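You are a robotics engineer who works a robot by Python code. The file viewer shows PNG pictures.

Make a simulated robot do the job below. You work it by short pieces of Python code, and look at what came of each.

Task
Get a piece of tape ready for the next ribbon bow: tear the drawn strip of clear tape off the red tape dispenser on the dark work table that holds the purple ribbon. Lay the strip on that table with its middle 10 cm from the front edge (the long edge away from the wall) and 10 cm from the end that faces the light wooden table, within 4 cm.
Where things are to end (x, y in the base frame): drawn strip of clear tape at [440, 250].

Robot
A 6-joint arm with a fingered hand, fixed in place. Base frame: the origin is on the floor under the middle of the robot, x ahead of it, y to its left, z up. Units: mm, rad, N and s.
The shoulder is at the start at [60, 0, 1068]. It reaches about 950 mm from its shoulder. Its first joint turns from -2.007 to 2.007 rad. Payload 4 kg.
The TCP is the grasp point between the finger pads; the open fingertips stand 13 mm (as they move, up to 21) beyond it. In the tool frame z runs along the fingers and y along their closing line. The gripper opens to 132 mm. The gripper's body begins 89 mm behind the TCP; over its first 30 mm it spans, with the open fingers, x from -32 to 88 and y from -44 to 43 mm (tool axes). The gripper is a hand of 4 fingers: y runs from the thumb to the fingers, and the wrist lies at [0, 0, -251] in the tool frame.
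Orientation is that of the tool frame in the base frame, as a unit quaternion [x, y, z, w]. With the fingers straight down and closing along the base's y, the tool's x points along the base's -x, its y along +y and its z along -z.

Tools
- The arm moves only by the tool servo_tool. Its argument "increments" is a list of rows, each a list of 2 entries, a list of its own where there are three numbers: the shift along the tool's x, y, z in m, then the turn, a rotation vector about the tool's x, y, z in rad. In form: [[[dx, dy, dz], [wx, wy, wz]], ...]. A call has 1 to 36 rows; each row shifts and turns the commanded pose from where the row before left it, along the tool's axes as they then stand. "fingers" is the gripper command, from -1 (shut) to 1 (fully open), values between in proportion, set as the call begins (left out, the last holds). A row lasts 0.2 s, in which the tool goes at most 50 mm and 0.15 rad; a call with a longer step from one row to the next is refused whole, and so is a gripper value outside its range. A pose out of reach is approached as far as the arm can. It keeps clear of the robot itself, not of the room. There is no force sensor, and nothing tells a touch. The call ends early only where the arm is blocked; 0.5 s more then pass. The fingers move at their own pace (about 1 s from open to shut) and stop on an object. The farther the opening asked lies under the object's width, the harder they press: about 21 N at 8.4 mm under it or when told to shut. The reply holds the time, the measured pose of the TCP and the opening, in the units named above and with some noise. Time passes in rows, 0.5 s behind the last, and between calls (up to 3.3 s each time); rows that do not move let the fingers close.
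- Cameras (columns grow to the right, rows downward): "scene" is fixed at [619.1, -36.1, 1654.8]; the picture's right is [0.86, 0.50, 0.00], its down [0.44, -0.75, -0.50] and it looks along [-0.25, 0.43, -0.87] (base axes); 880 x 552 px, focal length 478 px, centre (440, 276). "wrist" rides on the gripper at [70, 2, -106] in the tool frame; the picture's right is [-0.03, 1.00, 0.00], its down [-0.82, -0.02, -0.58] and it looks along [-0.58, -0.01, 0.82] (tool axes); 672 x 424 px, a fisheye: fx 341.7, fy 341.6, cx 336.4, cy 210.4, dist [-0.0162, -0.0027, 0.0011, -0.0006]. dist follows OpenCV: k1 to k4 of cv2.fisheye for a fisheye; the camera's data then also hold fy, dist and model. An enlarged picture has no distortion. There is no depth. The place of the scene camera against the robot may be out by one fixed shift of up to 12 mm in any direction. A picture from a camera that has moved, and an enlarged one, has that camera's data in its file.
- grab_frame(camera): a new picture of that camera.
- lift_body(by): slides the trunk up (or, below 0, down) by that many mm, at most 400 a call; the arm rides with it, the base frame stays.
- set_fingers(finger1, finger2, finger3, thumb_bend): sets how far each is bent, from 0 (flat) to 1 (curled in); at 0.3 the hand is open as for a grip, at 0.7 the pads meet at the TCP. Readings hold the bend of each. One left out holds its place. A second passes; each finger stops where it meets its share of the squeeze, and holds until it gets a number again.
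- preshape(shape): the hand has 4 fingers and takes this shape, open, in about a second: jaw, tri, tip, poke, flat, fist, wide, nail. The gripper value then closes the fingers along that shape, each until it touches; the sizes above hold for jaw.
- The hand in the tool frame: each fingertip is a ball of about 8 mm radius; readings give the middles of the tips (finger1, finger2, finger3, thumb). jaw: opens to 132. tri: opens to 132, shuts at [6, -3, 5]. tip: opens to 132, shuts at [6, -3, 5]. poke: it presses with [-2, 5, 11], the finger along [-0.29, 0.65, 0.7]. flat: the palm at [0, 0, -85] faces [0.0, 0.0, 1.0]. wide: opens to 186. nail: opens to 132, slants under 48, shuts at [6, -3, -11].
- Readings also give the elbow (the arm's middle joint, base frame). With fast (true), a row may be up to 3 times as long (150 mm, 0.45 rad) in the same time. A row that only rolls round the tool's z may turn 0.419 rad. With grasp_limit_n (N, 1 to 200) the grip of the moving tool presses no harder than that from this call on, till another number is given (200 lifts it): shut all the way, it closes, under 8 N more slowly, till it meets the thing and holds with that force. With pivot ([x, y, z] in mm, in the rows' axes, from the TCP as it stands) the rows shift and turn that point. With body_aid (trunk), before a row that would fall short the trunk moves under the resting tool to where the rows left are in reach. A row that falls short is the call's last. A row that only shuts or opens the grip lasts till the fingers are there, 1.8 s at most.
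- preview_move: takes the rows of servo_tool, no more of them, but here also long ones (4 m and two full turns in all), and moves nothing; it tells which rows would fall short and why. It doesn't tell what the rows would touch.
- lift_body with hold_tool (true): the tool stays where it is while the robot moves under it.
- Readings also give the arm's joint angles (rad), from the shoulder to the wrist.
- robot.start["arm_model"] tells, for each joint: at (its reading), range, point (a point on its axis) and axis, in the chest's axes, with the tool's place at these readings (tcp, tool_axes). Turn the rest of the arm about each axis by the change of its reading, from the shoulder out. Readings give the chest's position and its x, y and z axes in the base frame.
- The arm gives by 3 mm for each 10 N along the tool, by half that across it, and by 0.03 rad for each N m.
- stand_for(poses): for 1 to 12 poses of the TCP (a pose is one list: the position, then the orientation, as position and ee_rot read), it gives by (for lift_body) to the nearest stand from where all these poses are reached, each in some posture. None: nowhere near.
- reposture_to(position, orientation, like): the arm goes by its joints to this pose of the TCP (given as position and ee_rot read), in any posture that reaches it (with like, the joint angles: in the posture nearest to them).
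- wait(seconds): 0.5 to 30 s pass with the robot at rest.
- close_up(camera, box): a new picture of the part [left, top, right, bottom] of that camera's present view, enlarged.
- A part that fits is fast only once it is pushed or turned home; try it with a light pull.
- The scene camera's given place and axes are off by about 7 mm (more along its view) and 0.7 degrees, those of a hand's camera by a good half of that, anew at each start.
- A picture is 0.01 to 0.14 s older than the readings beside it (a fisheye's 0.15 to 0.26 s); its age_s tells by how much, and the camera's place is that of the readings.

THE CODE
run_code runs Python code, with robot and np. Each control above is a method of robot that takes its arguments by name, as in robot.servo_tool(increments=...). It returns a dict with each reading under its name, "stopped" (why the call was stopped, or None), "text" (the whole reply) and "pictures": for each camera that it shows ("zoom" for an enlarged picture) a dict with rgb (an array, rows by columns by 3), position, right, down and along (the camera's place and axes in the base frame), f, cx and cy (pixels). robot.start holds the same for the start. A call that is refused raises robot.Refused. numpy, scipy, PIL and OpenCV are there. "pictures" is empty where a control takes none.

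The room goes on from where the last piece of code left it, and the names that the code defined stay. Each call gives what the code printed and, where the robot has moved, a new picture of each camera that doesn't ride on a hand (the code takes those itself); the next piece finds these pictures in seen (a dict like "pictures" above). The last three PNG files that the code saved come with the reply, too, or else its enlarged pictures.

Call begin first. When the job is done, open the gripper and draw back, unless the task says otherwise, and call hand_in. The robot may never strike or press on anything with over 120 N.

Request:
begin()

```text
The code runs in /workdir/runs/start0.
time: 0.0
position: [293.4, 366.3, 1003.9]
ee_rot: [-0.001, 1.0, 0.0, 0.0]
width: 131.9
shape: jaw
bend: [0.3, 0.3, 0.3, 0.3]
fingertips: [[18.3, 73.8, 5.2], [-17.8, 73.5, 5.3], [-17.5, -73.4, 4.6], [17.9, -73.7, 4.6]]
joint angles: [-1.005, 0.379, 0.0, 1.878, 0.0, 0.885, -0.565]
elbow: [158.9, 151.5, 1414.4]
trunk travel left (down, up): [-775.0, 215.0]
chest position: [-0.5, 0.0, 1067.6]
chest axes: [[1.0, -0.0002, 0.0], [0.0002, 1.0, 0.0], [0.0, 0.0, 1.0]]
at 0 s; pictures: scene
```

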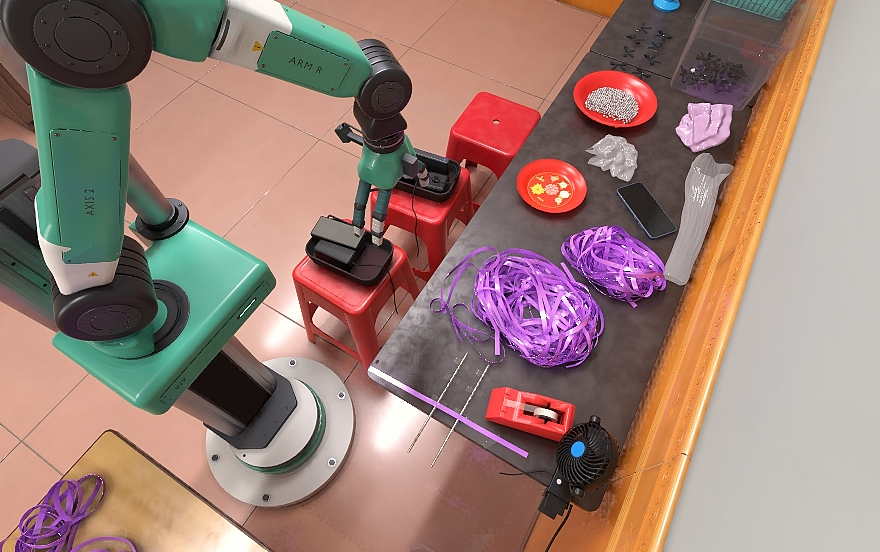

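```python
print(robot.start.keys())
for k,v in robot.start.items():
    if k not in ('pictures','text'): print(k,v)
from PIL import Image
r=robot.close_up(camera='scene',box=[460,360,620,470]); z1=r['pictures']['zoom']
print({k:v for k,v in z1.items() if k!='rgb'}, z1['rgb'].shape)
Image.fromarray(z1['rgb']).save('z1.png')
r=robot.close_up(camera='scene',box=[350,310,650,530]); z2=r['pictures']['zoom']
Image.fromarray(z2['rgb']).save('z2.png')
r=robot.grab_frame(camera='wrist'); w=r['pictures']['wrist']
print({k:v for k,v in w.items() if k!='rgb'})
Image.fromarray(w['rgb']).save('w.png')
```

```text
dict_keys(['stopped', 'text', 'time', 'position', 'ee_rot', 'width', 'shape', 'bend', 'fingertips', 'joint angles', 'elbow', 'trunk travel left (down, up)', 'chest position', 'chest axes', 'pictures', 'arm_model'])
stopped None
time 0.0
position [293.4, 366.3, 1003.9]
ee_rot [-0.001, 1.0, 0.0, 0.0]
width 131.9
shape jaw
bend [0.3, 0.3, 0.3, 0.3]
fingertips [[18.3, 73.8, 5.2], [-17.8, 73.5, 5.3], [-17.5, -73.4, 4.6], [17.9, -73.7, 4.6]]
joint angles [-1.005, 0.379, 0.0, 1.878, 0.0, 0.885, -0.565]
elbow [158.9, 151.5, 1414.4]
trunk travel left (down, up) [-775.0, 215.0]
chest position [-0.5, 0.0, 1067.6]
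chest axes [[1.0, -0.0002, 0.0], [0.0002, 1.0, 0.0], [0.0, 0.0, 1.0]]
arm_model {'at': [-1.00496, 0.37909, 0.0, 1.8778, 0.0, 0.88488, -0.56566], 'range': [[-1.95477, 1.95477], [-0.31416, 2.70526], [0.0, 0.0], [0.03491, 2.56563], [-2.86234, 2.86234], [-2.00713, 2.00713], [-3.00197, 3.00197]], 'point': [[60.0, 0.0, -100.0], [60.0, 0.0, 0.0], [83.2, 36.5, 108.6], [155.9, 151.0, 348.4], [208.4, 233.7, 316.4], [293.1, 367.0, 187.1], [293.1, 367.0, 117.1]], 'axis': [[0.0, 0.0, -1.0], [-0.8441, 0.5362, 0.0], [0.0, 0.0, 0.0], [-0.8441, 0.5362, 0.0], [0.4148, 0.6531, -0.6335], [-0.8441, 0.5362, 0.0], [-0.0001, -0.0001, -1.0]], 'slides': [False, False, False, False, False, False, False], 'tcp': [293.1, 366.9, -64.3], 'tool_axes': [[-1.0, 0.0002, 0.0001], [0.0002, 1.0, -0.0001], [-0.0001, -0.0001, -1.0]]}
{'position': array([ 619.1,  -36.1, 1654.8]), 'right': array([0.8646, 0.5025, 0.    ]), 'down': array([ 0.4353, -0.7491, -0.4993]), 'along': array([-0.2509,  0.4317, -0.8664]), 'f': 2396.3, 'cx': -61.8, 'cy': -421.5, 'age_s': 0.127} (552, 880, 3)
{'position': array([ 223.9,  367.6, 1110.6]), 'right': array([ 0.0252,  0.9997, -0.0011]), 'down': array([ 0.8164, -0.02  ,  0.5772]), 'along': array([ 0.5771, -0.0154, -0.8166]), 'f': 341.7, 'cx': 336.4, 'cy': 210.4, 'fy': 341.6, 'dist': array([-0.0162, -0.0027,  0.0011, -0.0006]), 'model': 'fisheye', 'age_s': 0.17}
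at 0 s; pictures: z1.png, z2.png, w.png
```

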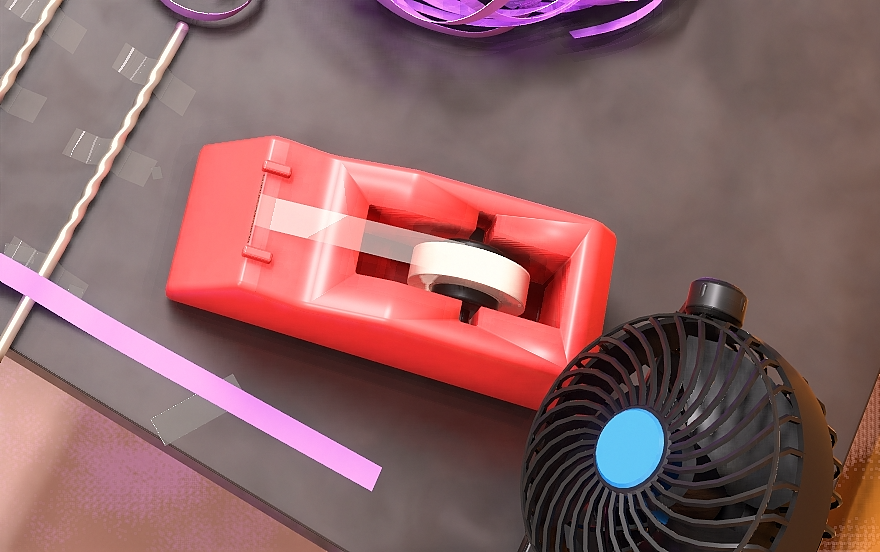

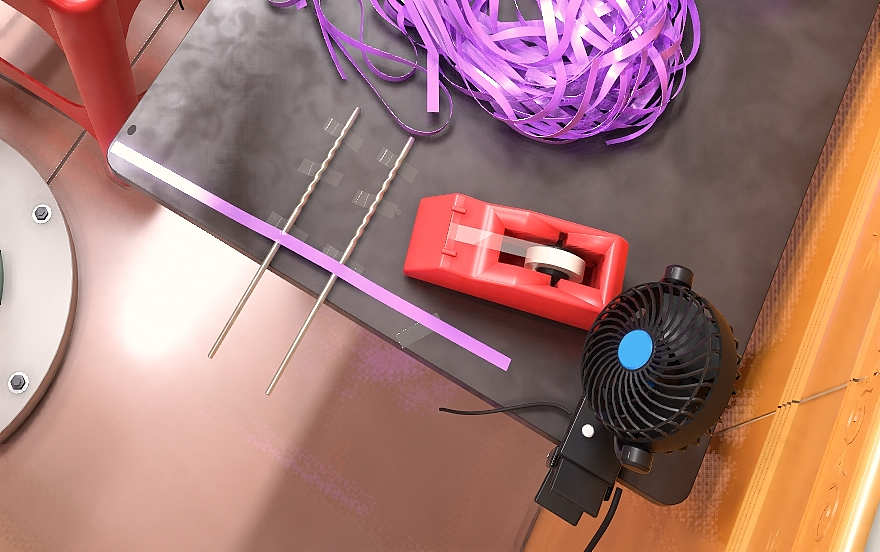

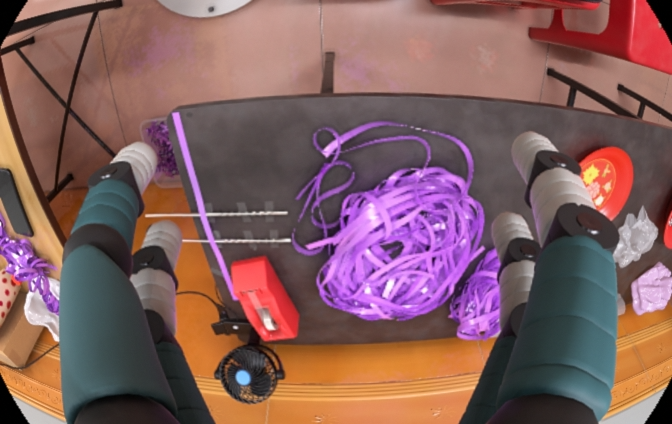

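```python
import cv2
from scipy.spatial.transform import Rotation as R
def ray(p,u,v):
    if p.get('model')=='fisheye':
        K=np.array([[p['f'],0,p['cx']],[0,p['fy'],p['cy']],[0,0,1.]])
        a=cv2.fisheye.undistortPoints(np.array([[[u,v]]],float),K,np.array(p['dist'],float))[0,0]
    else: a=[(u-p['cx'])/p['f'],(v-p['cy'])/p['f']]
    d=np.array(p['along'])+a[0]*np.array(p['right'])+a[1]*np.array(p['down'])
    return np.array(p['position'],float),d/np.linalg.norm(d)
def onz(p,u,v,z):
    o,d=ray(p,u,v); return o+d*(z-o[2])/d[2]
def proj(p,X):
    X=np.array(X,float)-p['position']
    c=np.array([X@p['right'],X@p['down'],X@p['along']])
    if p.get('model')=='fisheye':
        K=np.array([[p['f'],0,p['cx']],[0,p['fy'],p['cy']],[0,0,1.]])
        return cv2.fisheye.distortPoints(np.array([[c[:2]/c[2]]]),K,np.array(p['dist'],float))[0,0]
    return np.array([p['cx']+p['f']*c[0]/c[2],p['cy']+p['f']*c[1]/c[2]])
def tri(obs):
    A=np.zeros((3,3));b=np.zeros(3);rs=[]
    for p,u,v in obs:
        o,d=ray(p,u,v);M=np.eye(3)-np.outer(d,d);A+=M;b+=M@o;rs.append((o,M))
    X=np.linalg.solve(A,b)
    return X.round(1),[round(float(np.linalg.norm(M@(X-o))),1) for o,M in rs]
np.set_printoptions(suppress=True,precision=3)
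s0=robot.start['pictures']['scene']; w0=w
print(tri([(z2,108,152),(w0,170,109)]))
print(tri([(z2,358,108),(w0,287,213)]))
print(tri([(z2,412,139),(w0,290,240)]))
print(tri([(z2,635,350),(w0,243,378)]))
print(tri([(z2,210,356),(w0,146,215)]))
r=robot.close_up(camera='scene',box=[485,385,565,435]); z3=r['pictures']['zoom']
Image.fromarray(z3['rgb']).save('z1.png')
r=robot.close_up(camera='wrist',box=[200,245,340,345]); z4=r['pictures']['zoom']
Image.fromarray(z4['rgb']).save('z2.png')
print({k:v for k,v in z4.items() if k!='rgb'})
```

```text
(array([334.2, 160.1, 732.7]), [3.0, 3.0])
(array([491.6, 293.3, 735.7]), [0.2, 0.2])
(array([541.2, 292.2, 734.3]), [0.5, 0.5])
(array([738.9, 196.9, 859. ]), [1.9, 1.9])
(array([489.5,  70.6, 737.3]), [0.4, 0.4])
{'position': array([ 223.9,  367.6, 1110.6]), 'right': array([ 0.025,  1.   , -0.001]), 'down': array([ 0.816, -0.02 ,  0.577]), 'along': array([ 0.577, -0.015, -0.817]), 'f': 1457.5, 'cx': 655.5, 'cy': -62.0, 'age_s': 0.17}
at 0 s; pictures: z1.png, z2.png
```

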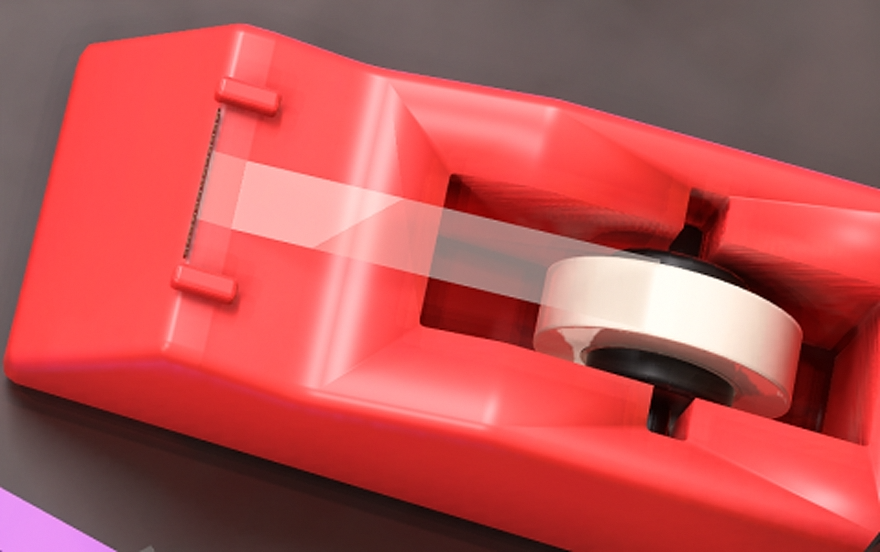

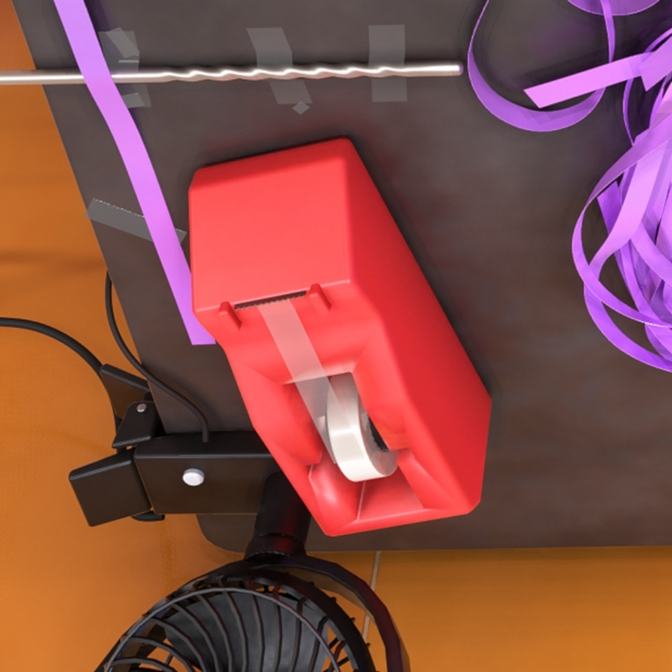

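```python
print(tri([(z3,248,95),(z4,318,297)]),tri([(z3,205,283),(z4,230,315)]))
print(tri([(z3,215,152),(z4,289,298)]),tri([(z3,198,220),(z4,258,305)]))
st=dict(robot.start)
def upd(r):
    global st
    st=r
    if r.get('stopped'): print('STOPPED',r['stopped'])
    return r
def pose(): return np.array(st['position'],float),R.from_quat(st['ee_rot'])
def rows_to(P,Q,p0=None,q0=None,step=30,ang=0.12,n=None):
    if p0 is None: p0,q0=pose()
    P=np.array(P,float)
    rv=(q0.inv()*Q).as_rotvec()
    if n is None: n=max(1,int(np.ceil(max(np.linalg.norm(P-p0)/step,np.linalg.norm(rv)/ang))))
    rows=[];q=q0
    for i in range(n):
        d=q.inv().apply((P-p0)/n)/1000
        rows.append([d.tolist(),(rv/n).tolist()]); q=q*R.from_rotvec(rv/n)
    return rows
def show():
    print('pos',st['position'],'rot',st['ee_rot'],'w',st['width'],'j',st['joint angles'],'t',st['time'])
def move(P,Q=None,step=30,ang=0.12,**kw):
    if Q is None: Q=pose()[1]
    rows=rows_to(P,Q,step=step,ang=ang)
    for i in range(0,len(rows),36):
        r=upd(robot.servo_tool(increments=rows[i:i+36],**kw))
        if r.get('stopped'): break
    show(); return r
def Qdown(yaw): return R.from_euler('z',yaw,degrees=True)*R.from_quat([0,1,0,0])
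def save(p,name): Image.fromarray(p['rgb']).save(name); return p
def wrist(name='w.png'): return save(robot.grab_frame(camera='wrist')['pictures']['wrist'],name)
def zoom(cam,box,name): return save(robot.close_up(camera=cam,box=[int(b) for b in box])['pictures']['zoom'],name)
def zoomat(p,cam,X,hw,name,hh=None):
    u,v=proj(p,X); hh=hh or hw*0.63
    return zoom(cam,[u-hw,v-hh,u+hw,v+hh],name)
r=move([540,240,960],Qdown(0))
print(r['text'])
w1=wrist(); a1=zoomat(w1,'wrist',[630,225,790],110,'z1.png',110)
```

```text
(array([600.2, 244.8, 782.1]), [0.1, 0.1]) (array([608.1, 213.4, 782.1]), [0.5, 0.5])
(array([600.1, 234.3, 781.8]), [1.0, 1.0]) (array([602.9, 223. , 781.9]), [1.4, 1.4])
pos [539.5, 240.1, 958.3] rot [-0.001, 1.0, 0.0, -0.001] w 131.9 j [-0.463, 0.665, 0.0, 1.518, 0.002, 0.96, -1.11] t 2.5
time: 2.5
position: [539.5, 240.1, 958.3]
ee_rot: [-0.001, 1.0, 0.0, -0.001]
width: 131.9
shape: jaw
bend: [0.3, 0.3, 0.3, 0.3]
fingertips: [[18.3, 73.8, 5.2], [-17.8, 73.5, 5.3], [-17.5, -73.4, 4.6], [17.9, -73.7, 4.6]]
joint angles: [-0.463, 0.665, 0.0, 1.518, 0.002, 0.96, -1.11]
elbow: [304.9, 118.4, 1351.6]
joints allow a turn about the tool's z of: [4.014, -1.92]
trunk travel left (down, up): [-775.0, 215.0]
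chest position: [-0.7, 0.1, 1067.6]
chest axes: [[1.0, 0.0, 0.0003], [0.0, 1.0, -0.0001], [-0.0003, 0.0001, 1.0]]
at 3 s; pictures: scene, w.png, z1.png
```

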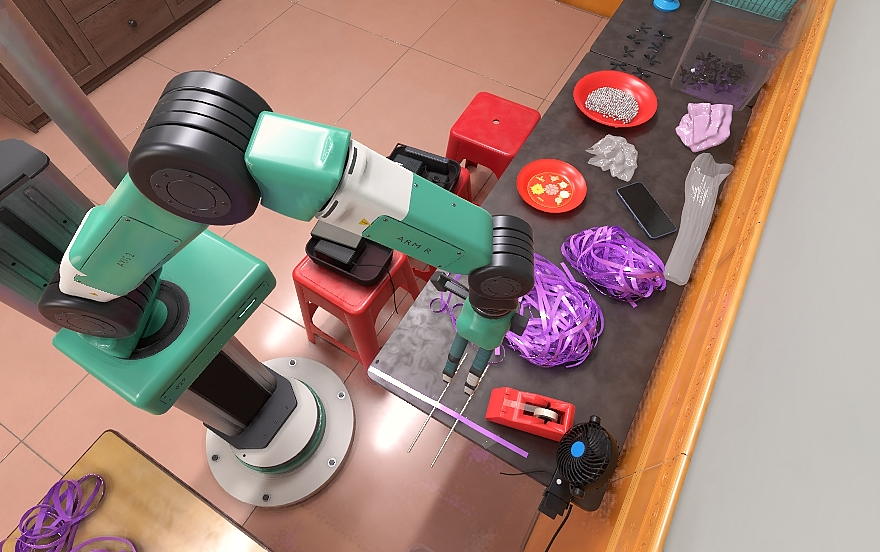

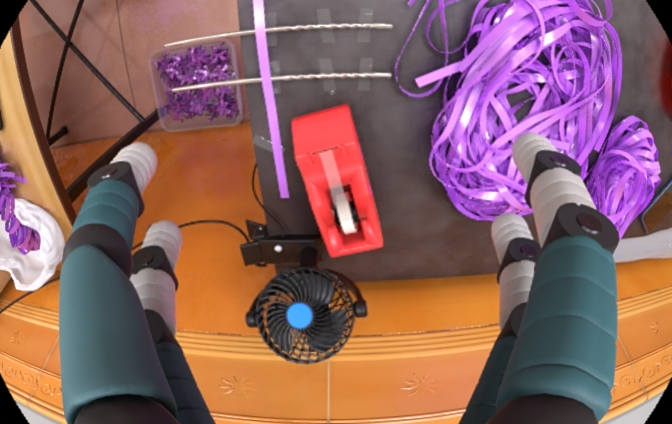

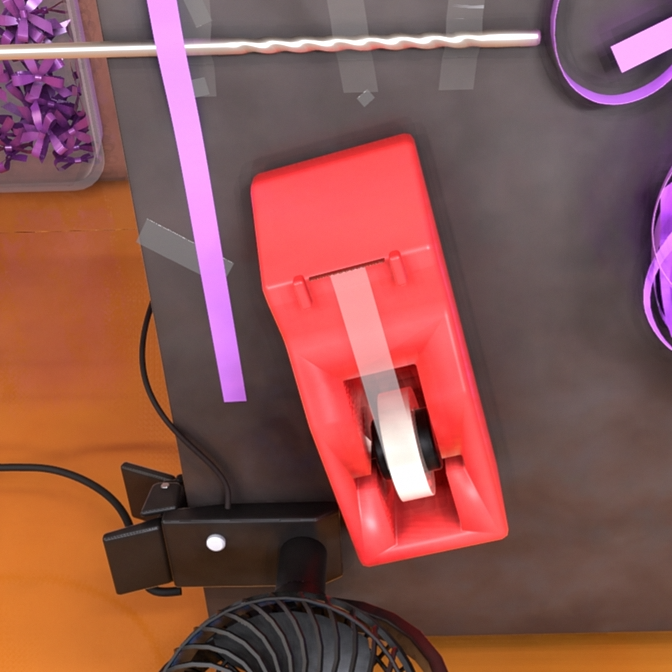

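```python
print(tri([(a1,394,267),(z4,318,297)]),tri([(a1,302,291),(z4,230,315)]))
print(tri([(a1,365,268),(z4,289,298)]),tri([(a1,331,276),(z4,258,305)]))
print(tri([(a1,540,38),(z4,462,69)]), tri([(a1,246,401),(z4,215,343)]),tri([(a1,216,543),(z4,193,477)]))
print('fan',tri([(w1,300,316),(w0,243,378)]))
Qs=Qdown(90)*R.from_euler('y',-30,degrees=True)
print(Qs.as_matrix())
rows=rows_to([600,60,960],Qs,step=300,ang=1)
print(robot.preview_move(increments=rows)['text'])
```

```text
(array([604.8, 243.1, 777.9]), [0.3, 0.3]) (array([612.4, 212. , 778.7]), [0.2, 0.2])
(array([604.7, 233.4, 778.3]), [0.2, 0.2]) (array([607.2, 222.3, 778.8]), [0.5, 0.5])
(array([544.2, 293.3, 732.1]), [0.1, 0.1]) (array([689. , 179. , 727.6]), [0.1, 0.1]) (array([756.8, 159.6, 741.8]), [0.1, 0.1])
fan (array([745.1, 197. , 857.2]), [0.3, 0.3])
[[-0.    -1.     0.   ]
 [-0.866  0.     0.5  ]
 [-0.5    0.    -0.866]]
would fall short: row 2 (row 2: joint 6 at its end (1 is at the shoulder); short by 54.0 mm and 0.454 rad; another posture of the arm reaches the last pose; with body_aid the robot looks for a place from which the rows are in reach)
fingertips at the last pose, as now bent (base frame): [[525.0, 47.0, 948.0], [525.0, 78.0, 966.0], [673.0, 78.0, 966.0], [673.0, 46.0, 948.0]]
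at 3 s; pictures: scene
```

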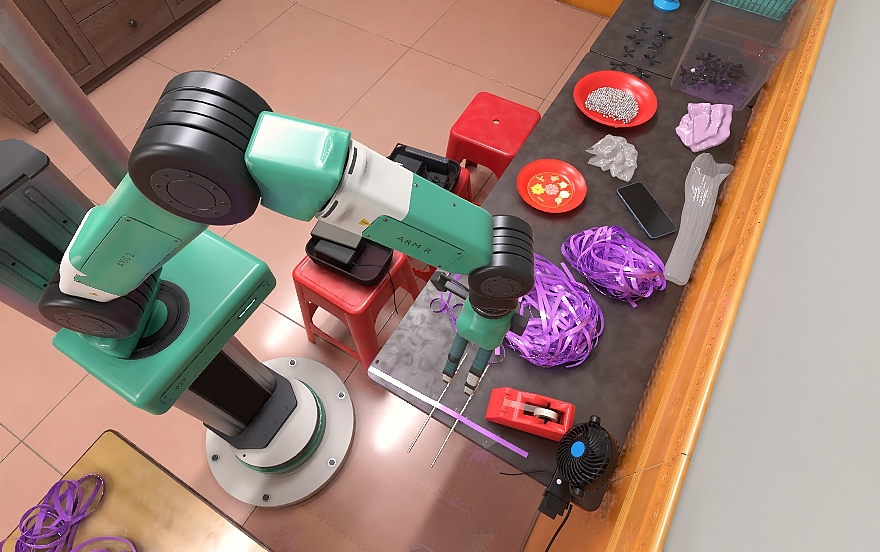

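```python
Qs=Qdown(-76)*R.from_euler('y',-40,degrees=True)
print(Qs.as_matrix())
rows=rows_to([605,320,860],Qs,step=100,ang=0.3)
print(robot.preview_move(increments=rows)['text'])
move([590,330,940],Qs)
w2=wrist(); a2=zoomat(w2,'wrist',[635,235,770],70,'z1.png')
```

```text
[[-0.185  0.97   0.156]
 [ 0.743  0.242 -0.624]
 [-0.643  0.    -0.766]]
every row is in reach
fingertips at the last pose, as now bent (base frame): [[675.0, 348.0, 846.0], [681.0, 321.0, 870.0], [537.0, 286.0, 869.0], [531.0, 312.0, 846.0]]
pos [589.6, 330.0, 941.6] rot [0.581, 0.739, -0.209, 0.269] w 131.9 j [-0.78, 1.356, 0.0, 0.251, -0.614, 1.873, 0.457] t 5.8
at 6 s; pictures: scene, w.png, z1.png
```

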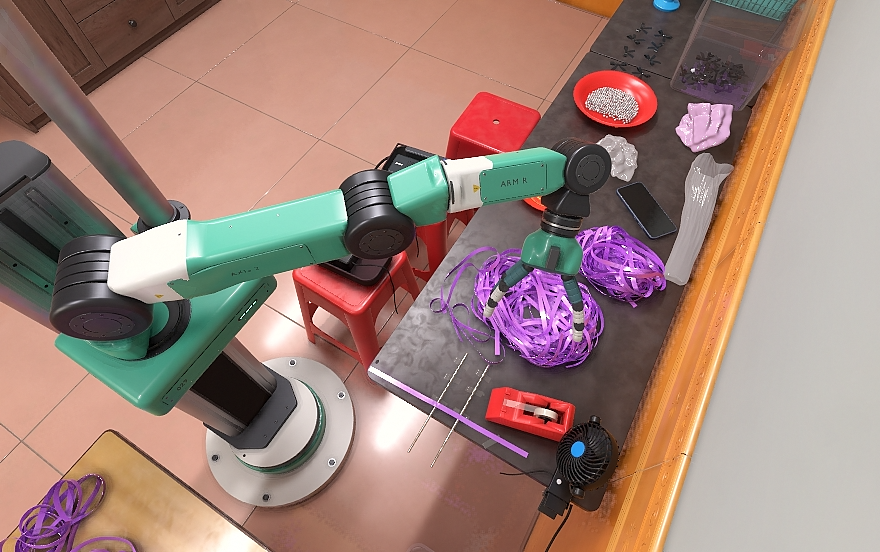

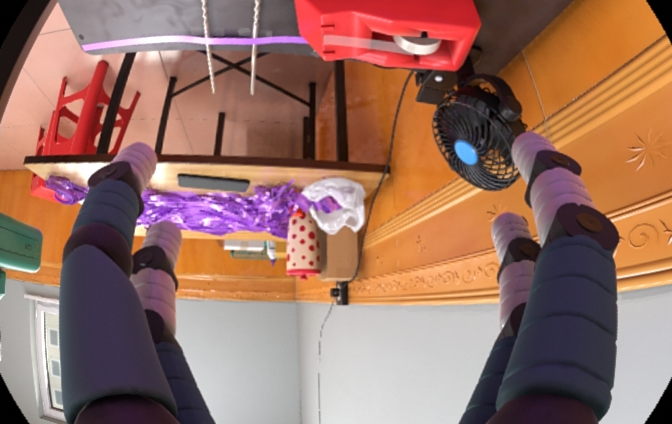

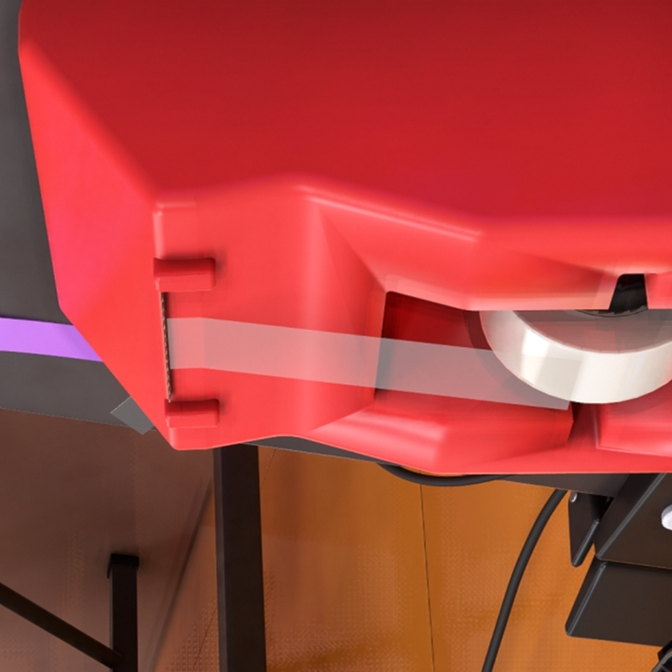

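```python
move([608,305,850],Qs)
w3=wrist(); a3=zoomat(w3,'wrist',[637,236,772],85,'z1.png',55)
Image.fromarray(a3['rgb'][::-1,::-1]).save('z1r.png')
print(w3['position'], a3['rgb'].shape)
```

```text
pos [606.2, 303.6, 850.3] rot [0.578, 0.741, -0.21, 0.271] w 131.9 j [-0.737, 1.37, 0.0, 0.531, -0.606, 1.611, 0.581] t 7.1
[577.4 422.4 885. ] (672, 672, 3)
at 7 s; pictures: scene, w.png, z1.png, z1r.png
```

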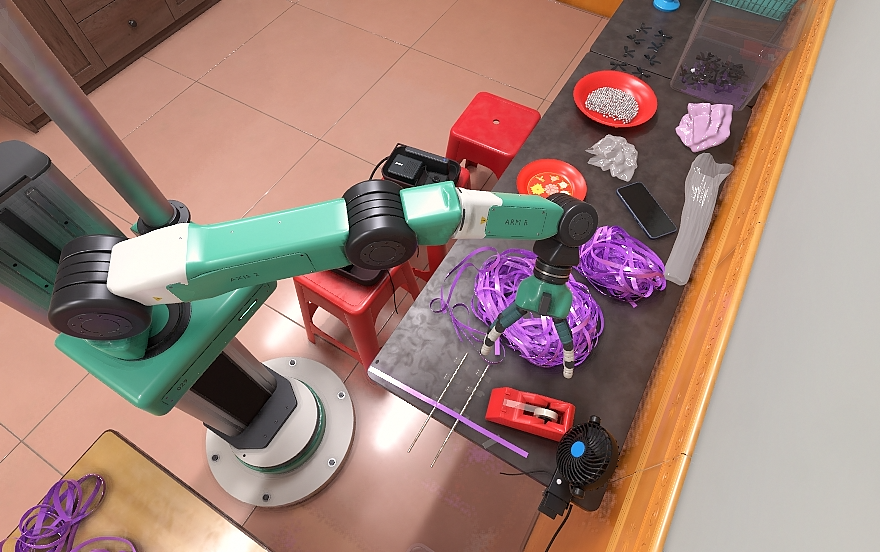

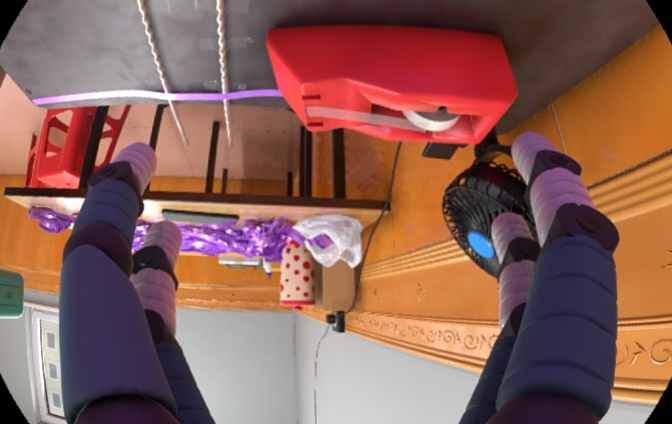

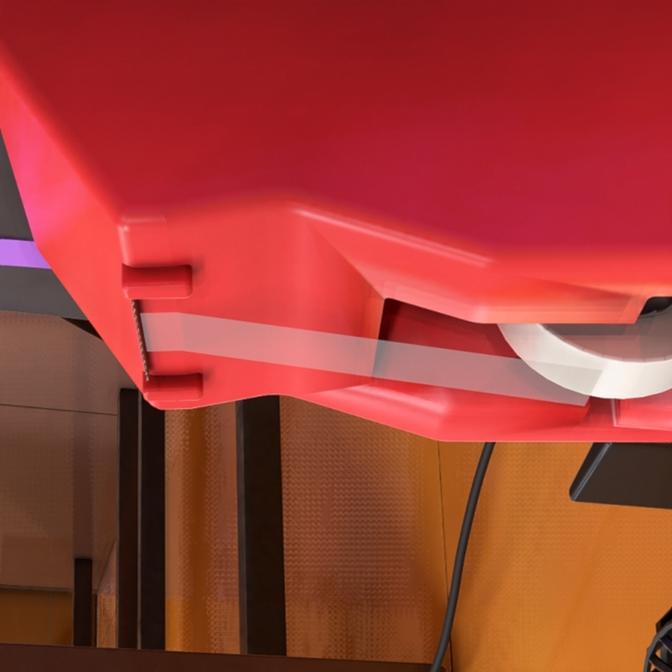

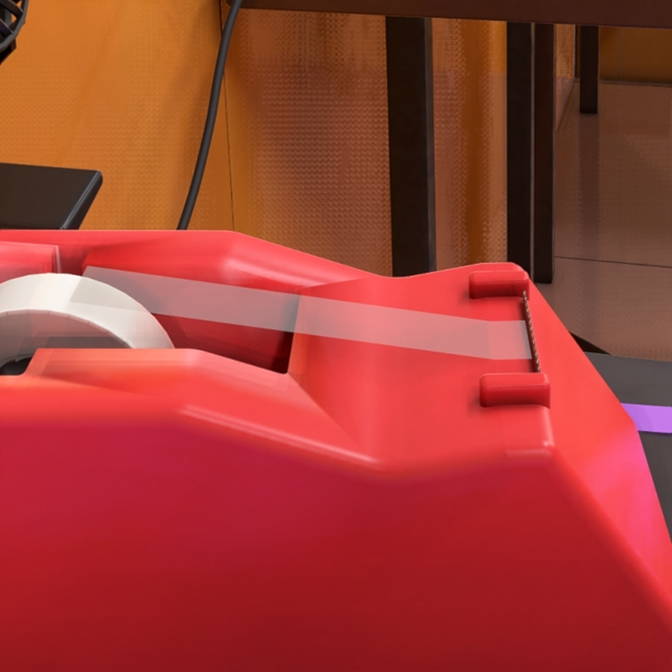

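```python
print('end+',tri([(a1,365,268),(z4,289,298),(a2,168,318),(a3,140,313)]))
print('end-',tri([(a1,331,276),(z4,258,305),(a2,172,368),(a3,148,351)]))
print('roll-',tri([(a2,570,409),(a3,587,406)]))
print('roll+',tri([(a2,578,362),(a3,602,368)]))
print('well front +',tri([(a1,415,365),(a2,387,291),(a3,384,297)]))
print('well front -',tri([(a1,344,380),(a2,375,400),(a3,373,384)]))
print('saddle +',tri([(a2,303,186),(a3,294,206)]))
print('saddle -',tri([(a2,300,436),(a3,278,394)]))
print('shoulder +',tri([(a2,480,236),(a3,490,262)]))
print('shoulder -',tri([(a2,440,472),(a3,440,440)]))
print('land +',tri([(a1,430,247),(a2,160,206),(a3,124,221)]))
print('pin+',tri([(a1,394,267),(z4,318,297),(a2,184,274),(a3,157,281)]))
print('pin-',tri([(a1,302,291),(z4,230,315),(a2,192,413),(a3,173,387)]))
for nm,p in (('a1',a1),('a2',a2),('a3',a3)): print(nm,p['position'])
```

```text
end+ (array([606.1, 234.6, 769.5]), [2.9, 6.5, 5.5, 3.8])
end- (array([609. , 223. , 769.6]), [2.7, 6.4, 5.4, 3.6])
roll- (array([677.7, 251.5, 785.3]), [0.1, 0.1])
roll+ (array([674.9, 261.3, 784. ]), [0.3, 0.3])
well front + (array([644. , 250.9, 768.1]), [4.0, 3.1, 1.6])
well front - (array([650.3, 224.7, 768.7]), [3.3, 3.3, 1.4])
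saddle + (array([619.6, 275.1, 771.9]), [0.4, 0.4])
saddle - (array([634. , 216.5, 769.2]), [1.3, 1.3])
shoulder + (array([648.6, 278.4, 779.3]), [0.1, 0.1])
shoulder - (array([662.5, 224. , 779.6]), [0.3, 0.3])
land + (array([599.7, 256.6, 764.1]), [4.0, 2.8, 2.0])
pin+ (array([607. , 244.3, 768.7]), [2.2, 6.3, 5.4, 3.1])
pin- (array([615. , 212.1, 769.6]), [2.0, 5.8, 5.1, 2.8])
a1 [ 470.   240.5 1065.3]
a2 [562.5 449.4 977.9]
a3 [577.4 422.4 885. ]
at 7 s; pictures: none, as the robot has not moved
```

```python
move([600,300,900],Qs)
move([615,260,880],Qdown(-60))
w4=wrist('w4.png'); a4=zoomat(w4,'wrist',[637,236,775],75,'z4.png',75)
move([605,230,860],Qdown(14))
w5=wrist('w5.png'); a5=zoomat(w5,'wrist',[637,236,775],75,'z5.png',75)
move([600,205,870],Qdown(65))
w6=wrist('w6.png'); a6=zoomat(w6,'wrist',[637,236,775],75,'z6.png',75)
save(a4,'z4.png');save(a5,'z5.png');_=save(a6,'z6.png')
```

```text
pos [602.2, 300.5, 899.0] rot [0.578, 0.741, -0.21, 0.271] w 131.9 j [-0.738, 1.255, 0.0, 0.63, -0.606, 1.623, 0.572] t 8.0
pos [615.6, 260.7, 879.5] rot [0.502, 0.865, -0.002, -0.001] w 131.9 j [-0.44, 0.953, 0.0, 1.171, 0.0, 1.023, -0.079] t 9.8
pos [603.6, 229.5, 860.8] rot [-0.123, 0.992, -0.002, -0.002] w 131.9 j [-0.4, 0.92, 0.0, 1.319, -0.002, 0.904, -1.419] t 12.5
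pos [601.0, 204.8, 868.2] rot [-0.536, 0.844, 0.001, 0.003] w 131.9 j [-0.361, 0.874, 0.0, 1.395, 0.003, 0.869, -2.342] t 14.6
at 15 s; pictures: scene, z4.png, z5.png, z6.png
```

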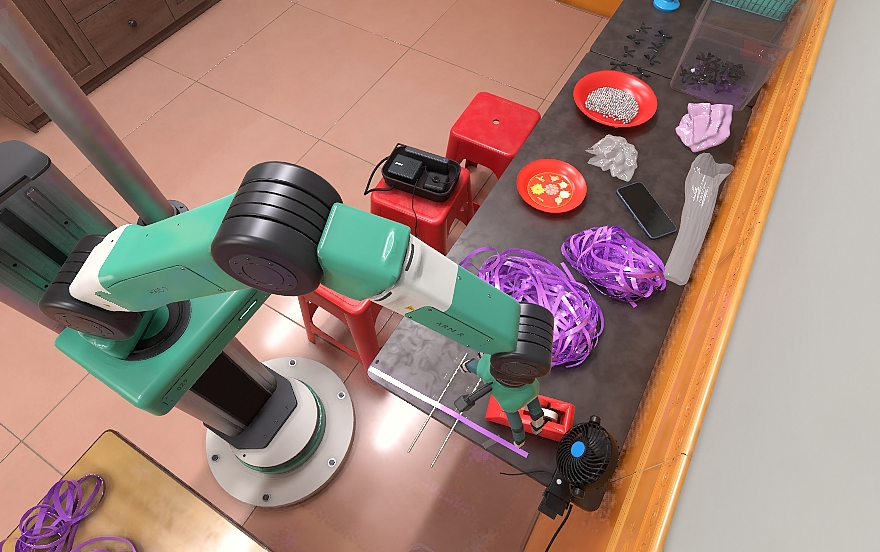

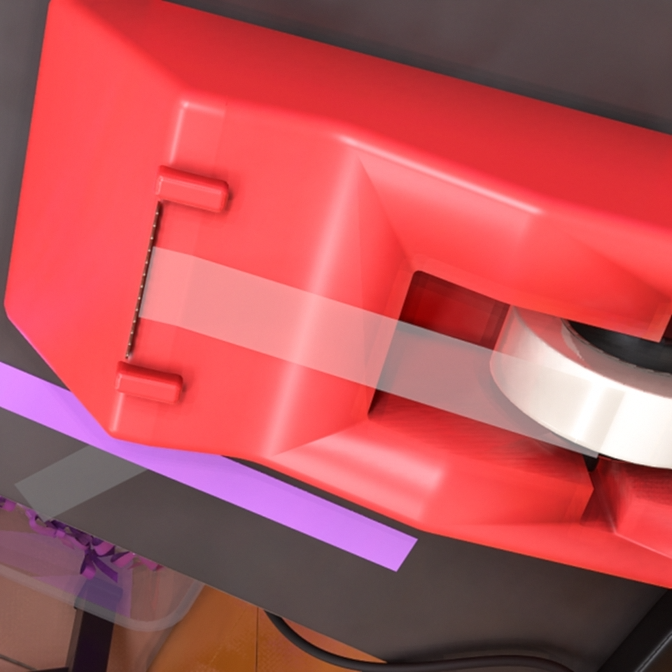

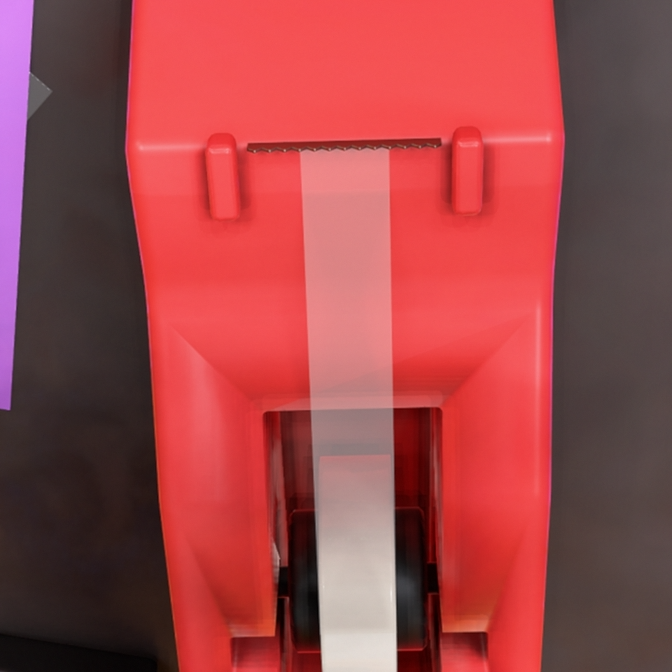

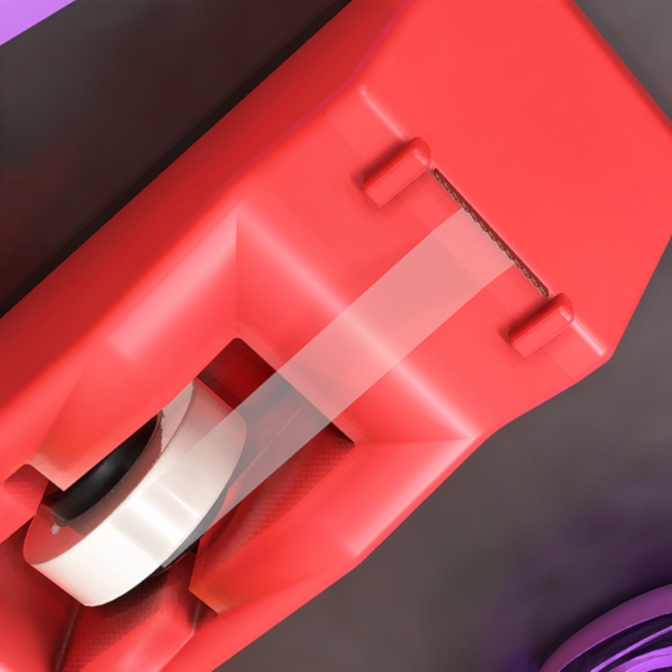

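```python
from scipy.optimize import least_squares
OBS={
'end+':[(a1,365,268),(z4,289,298),(a2,168,318),(a3,140,313),(a4,153,247),(a5,388,150),(a6,513,262)],
'end-':[(a1,331,276),(z4,258,305),(a2,172,368),(a3,148,351),(a4,141,316),(a5,301,152),(a6,463,208)],
'blade+':[(a1,384,261),(a4,160,203),(a5,441,144),(a6,548,296),(a2,163,293),(a3,134,300)],
'blade-':[(a1,309,278),(a4,128,360),(a5,248,150),(a6,433,171),(a2,169,400),(a3,148,378)],
'wf+':[(a1,415,365),(a2,387,291),(a3,384,297),(a4,414,270),(a5,440,407),(a6,356,443)],
'wf-':[(a1,344,380),(a2,375,400),(a3,373,384),(a4,368,417),(a5,263,411),(a6,239,337)],
'rib+':[(a1,246,401),(z4,215,343),(a4,417,539),(a5,10,410)],
'rib-':[(a1,222,402),(z4,192,344),(a4,398,571)],
'rod2':[(a1,540,38),(z4,462,69)],
'fan':[(w0,243,378),(w1,300,316),(w2,466,152),(w3,480,245)],
'roll-':[(a2,570,409),(a3,587,406),(a4,597,458)],
}
def cor(p,x):
    q=dict(p);M=np.c_[p['right'],p['down'],p['along']]
    M=R.from_matrix(M).as_matrix()
    q['position']=np.array(p['position'])+M@x[:3]
    M2=M@R.from_rotvec(x[3:6]).as_matrix()
    q['right'],q['down'],q['along']=M2.T
    return q
names=list(OBS)
def res(x):
    out=list(x[:3]/3.*0.4)+list(x[3:6]/0.006*0.4)
    for i,n in enumerate(names):
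        X=x[6+3*i:9+3*i]
        for p,u,v in OBS[n]:
            q=cor(p,x[:6]); d=np.linalg.norm(X-q['position'])
            e=(proj(q,X)-[u,v])/p['f']*d
            out+=list(e*min(1,220/d))
    return np.array(out)
x0=np.r_[np.zeros(6),np.concatenate([tri(OBS[n])[0] for n in names])]
sol=least_squares(res,x0,x_scale=np.r_[1,1,1,.003,.003,.003,np.ones(len(x0)-6)])
CAL=sol.x[:6];print(CAL[:3],np.degrees(CAL[3:]),np.sqrt(np.mean(sol.fun[6:]**2)))
def ctri(obs): return tri([(cor(p,CAL),u,v) for p,u,v in obs])
for n in names: print(n,ctri(OBS[n]))
for k in range(3): print(np.c_[a5['right'],a5['down'],a5['along']][:,k],np.c_[w5['right'],w5['down'],w5['along']][:,k])
```

```text
[-0.845 -1.33   9.326] [0.218 0.679 0.342] 0.4836357501439998
end+ (array([606.7, 237.4, 768.5]), [1.8, 0.9, 0.2, 0.9, 0.4, 0.7, 0.8])
end- (array([609.7, 226.1, 768.4]), [1.6, 1.2, 0.1, 0.8, 0.3, 0.4, 0.9])
blade+ (array([604.2, 244. , 770.1]), [1.6, 1.0, 0.6, 0.8, 0.5, 0.6])
blade- (array([610.7, 218.4, 769.2]), [0.9, 0.5, 0.9, 0.6, 0.3, 0.6])
wf+ (array([643. , 253.8, 771.4]), [1.6, 0.5, 1.0, 0.5, 1.0, 0.9])
wf- (array([649.6, 228.3, 771.2]), [0.8, 0.6, 0.8, 0.7, 0.5, 0.7])
rib+ (array([693.1, 183.6, 715. ]), [1.3, 0.4, 0.5, 1.0])
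rib- (array([694.9, 172.8, 712.9]), [1.1, 0.8, 0.8])
rod2 (array([548.1, 297.7, 720.5]), [0.2, 0.2])
fan (array([748.6, 199.8, 845.9]), [1.2, 1.4, 1.1, 1.4])
roll- (array([682.1, 244.3, 781.1]), [0.7, 0.7, 0.1])
[-0.221  0.975 -0.001] [-0.221  0.975 -0.001]
[0.798 0.181 0.575] [0.798 0.181 0.575]
[ 0.561  0.126 -0.818] [ 0.561  0.126 -0.818]
at 15 s; pictures: none, as the robot has not moved
```

```python
from PIL import ImageDraw
move([590,226,880],Qdown(14))
upd(robot.wait(seconds=0.5))
def tips(): 
    p,q=pose(); return [p+q.apply(t) for t in st['fingertips']]
def overlay(p,name,cal=None,extra=[]):
    im=Image.fromarray(p['rgb']);d=ImageDraw.Draw(im)
    for q,col in ((p,'yellow'),(cor(p,CAL if cal is None else cal),'cyan')):
        for T in tips():
            a=T-q['position'];D=np.linalg.norm(a);a/=D
            e1=np.cross(a,[1,0,0]);e1/=np.linalg.norm(e1);e2=np.cross(a,e1)
            pts=[tuple(proj(q,T+8*(np.cos(t)*e1+np.sin(t)*e2))) for t in np.linspace(0,2*np.pi,40)]
            d.line(pts,fill=col)
    for X in extra:
        u,v=proj(cor(p,CAL if cal is None else cal),X);d.ellipse([u-2,v-2,u+2,v+2],fill='lime')
    im.save(name)
w7=wrist(); 
tA=zoom('wrist',[90,120,230,260],'tA.png');tB=zoom('wrist',[450,110,590,250],'tB.png')
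tipsA=tips()
overlay(w7,'w.png');overlay(tA,'tA.png');overlay(tB,'tB.png')
```

```text
pos [589.0, 226.6, 881.6] rot [-0.124, 0.992, -0.001, 0.0] w 131.9 j [-0.405, 0.853, 0.0, 1.389, -0.002, 0.899, -1.412] t 16.7
at 17 s; pictures: scene, w.png, tA.png, tB.png
```

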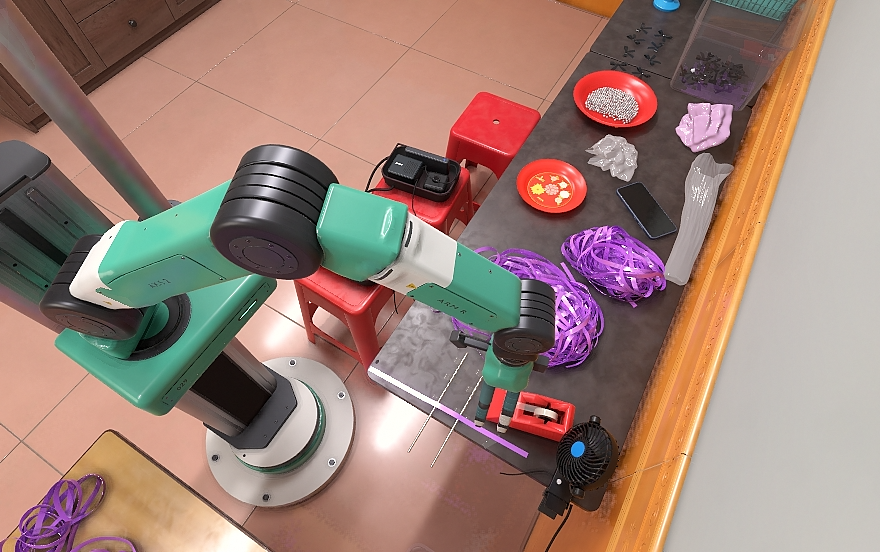

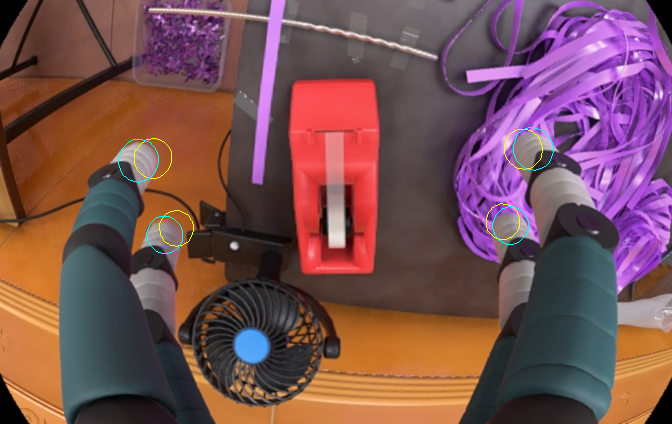

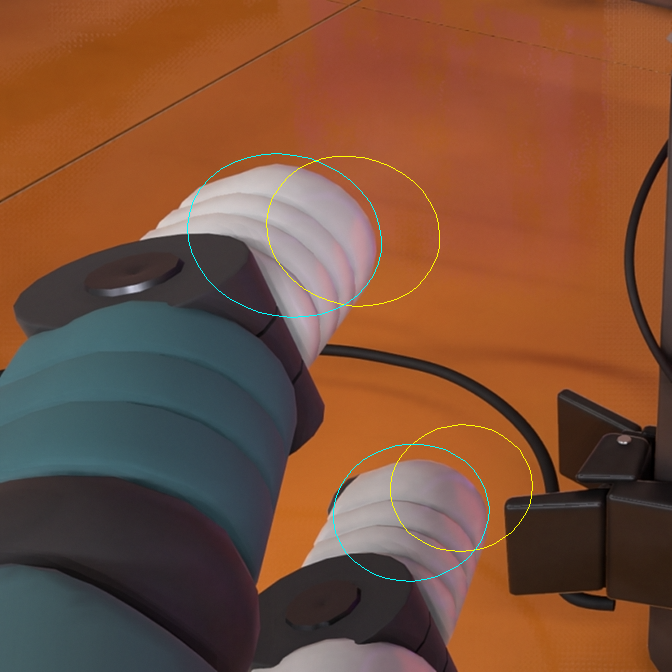

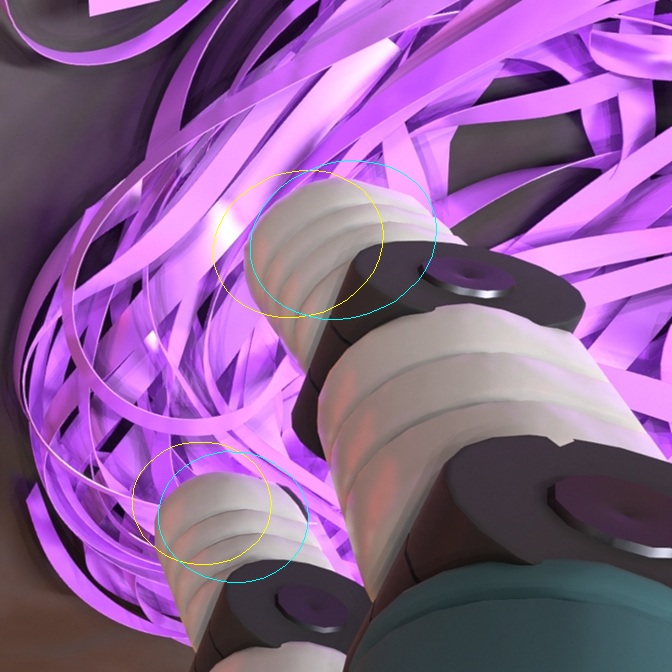

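```python
E=np.array([608.2,231.7,768.5]);yaw=14.2
U=np.array([np.cos(np.radians(yaw)),np.sin(np.radians(yaw)),0]);V=np.array([-U[1],U[0],0]);Z=np.array([0,0,1.])
def loc(X): X=np.array(X)-E; return np.array([X@U,X@V,X[2]]).round(1)
def W(u,v,z): return E+u*U+v*V+z*Z
def L(n,obs): X,e=ctri(obs); print(n,X,loc(X),e)
L('saddle+',[(a4,357,152),(a5,535,315),(a6,470,437)])
L('saddle-',[(a4,272,457),(a5,168,322),(a6,238,212)])
L('saddle+ edge',[(a2,303,186),(a3,294,206),(a4,345,137)])
L('shoulder+',[(a2,480,236),(a3,490,262),(a4,540,212)])
L('land+',[(a2,160,206),(a3,124,221),(a4,185,104),(a5,549,137),(a6,603,352)])
L('land-',[(a4,115,430),(a5,140,148),(a6,364,92)])
L('bend+',[(a2,205,317),(a3,183,312),(a4,197,255)])
L('bend-',[(a2,207,366),(a3,188,351),(a4,187,326)])
for n in names: L(n,OBS[n])
r=upd(robot.preshape(shape='tip'));print(r['text'])
r=upd(robot.servo_tool(increments=[[[0,0,0],[0,0,0]]]*6,fingers=-0.6));print(r['text'])
w8=wrist(); overlay(w8,'w.png'); tC=zoom('wrist',[256,110,416,270],'tA.png');overlay(tC,'tA.png')
```

```text
saddle+ [627.3 264.8 765.8] [26.6 27.4 -2.7] [0.3, 1.1, 0.9]
saddle- [640.6 212.2 765.5] [ 26.6 -26.9  -3. ] [0.1, 0.5, 0.6]
saddle+ edge [624.3 265.8 765.9] [24.  29.1 -2.6] [0.6, 0.4, 0.2]
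shoulder+ [652.5 272.1 776. ] [52.9 28.3  7.5] [0.4, 1.0, 0.6]
land+ [600.8 258.9 767.1] [-0.5 28.2 -1.4] [0.5, 0.7, 0.5, 0.5, 0.7]
land- [614.8 204.4 765.8] [ -0.3 -28.1  -2.7] [0.1, 0.6, 0.7]
bend+ [612.8 240.  769.3] [6.5 6.9 0.8] [0.4, 0.4, 0.0]
bend- [616.  228.8 769.4] [ 6.9 -4.7  0.9] [0.2, 0.6, 0.6]
end+ [606.7 237.4 768.5] [-0.1  5.9  0. ] [1.8, 0.9, 0.2, 0.9, 0.4, 0.7, 0.8]
end- [609.7 226.1 768.4] [ 0.1 -5.8 -0.1] [1.6, 1.2, 0.1, 0.8, 0.3, 0.4, 0.9]
blade+ [604.2 244.  770.1] [-0.9 12.9  1.6] [1.6, 1.0, 0.6, 0.8, 0.5, 0.6]
blade- [610.7 218.4 769.2] [ -0.8 -13.5   0.7] [0.9, 0.5, 0.9, 0.6, 0.3, 0.6]
wf+ [643.  253.8 771.4] [39.2 12.9  2.9] [1.6, 0.5, 1.0, 0.5, 1.0, 0.9]
wf- [649.6 228.3 771.2] [ 39.3 -13.5   2.7] [0.8, 0.6, 0.8, 0.7, 0.5, 0.7]
rib+ [693.1 183.6 715. ] [ 70.5 -67.5 -53.5] [1.3, 0.4, 0.5, 1.0]
rib- [694.9 172.8 712.9] [ 69.6 -78.4 -55.6] [1.1, 0.8, 0.8]
rod2 [548.1 297.7 720.5] [-42.1  78.7 -48. ] [0.2, 0.2]
fan [748.6 199.8 845.9] [128.3 -65.4  77.4] [1.2, 1.4, 1.1, 1.4]
roll- [682.1 244.3 781.1] [74.7 -5.9 12.6] [0.7, 0.7, 0.1]
time: 18.1
position: [588.9, 226.6, 881.6]
ee_rot: [-0.125, 0.992, -0.001, 0.0]
width: 131.9
shape: tip
bend: [0.3, 0.3, 0.3, 0.3]
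fingertips: [[18.3, 73.8, 5.2], [-17.8, 73.5, 5.3], [-17.5, -73.4, 4.6], [17.9, -73.7, 4.6]]
joint angles: [-0.405, 0.853, 0.0, 1.389, -0.002, 0.899, -1.415]
elbow: [353.2, 122.2, 1289.4]
trunk travel left (down, up): [-770.0, 220.0]
chest position: [-0.5, 0.5, 1062.0]
chest axes: [[1.0, 0.0, 0.0], [0.0, 1.0, 0.0], [0.0, 0.0, 1.0]]
time: 21.3
position: [588.9, 226.6, 881.6]
ee_rot: [-0.125, 0.992, -0.001, 0.0]
width: 24.6
shape: tip
bend: [0.62, 0.62, 0.62, 0.63]
fingertips: [[17.6, 21.2, 4.7], [-18.2, 20.9, 5.3], [-17.8, -21.9, 4.1], [17.8, -20.9, 4.3]]
joint angles: [-0.405, 0.853, 0.0, 1.389, -0.002, 0.899, -1.415]
elbow: [353.2, 122.2, 1289.4]
joints allow a turn about the tool's z of: [4.363, -1.571]
trunk travel left (down, up): [-770.0, 220.0]
chest position: [-0.5, 0.5, 1062.0]
chest axes: [[1.0, 0.0, 0.0], [0.0, 1.0, 0.0], [0.0, 0.0, 1.0]]
at 21 s; pictures: scene, w.png, tA.png
```

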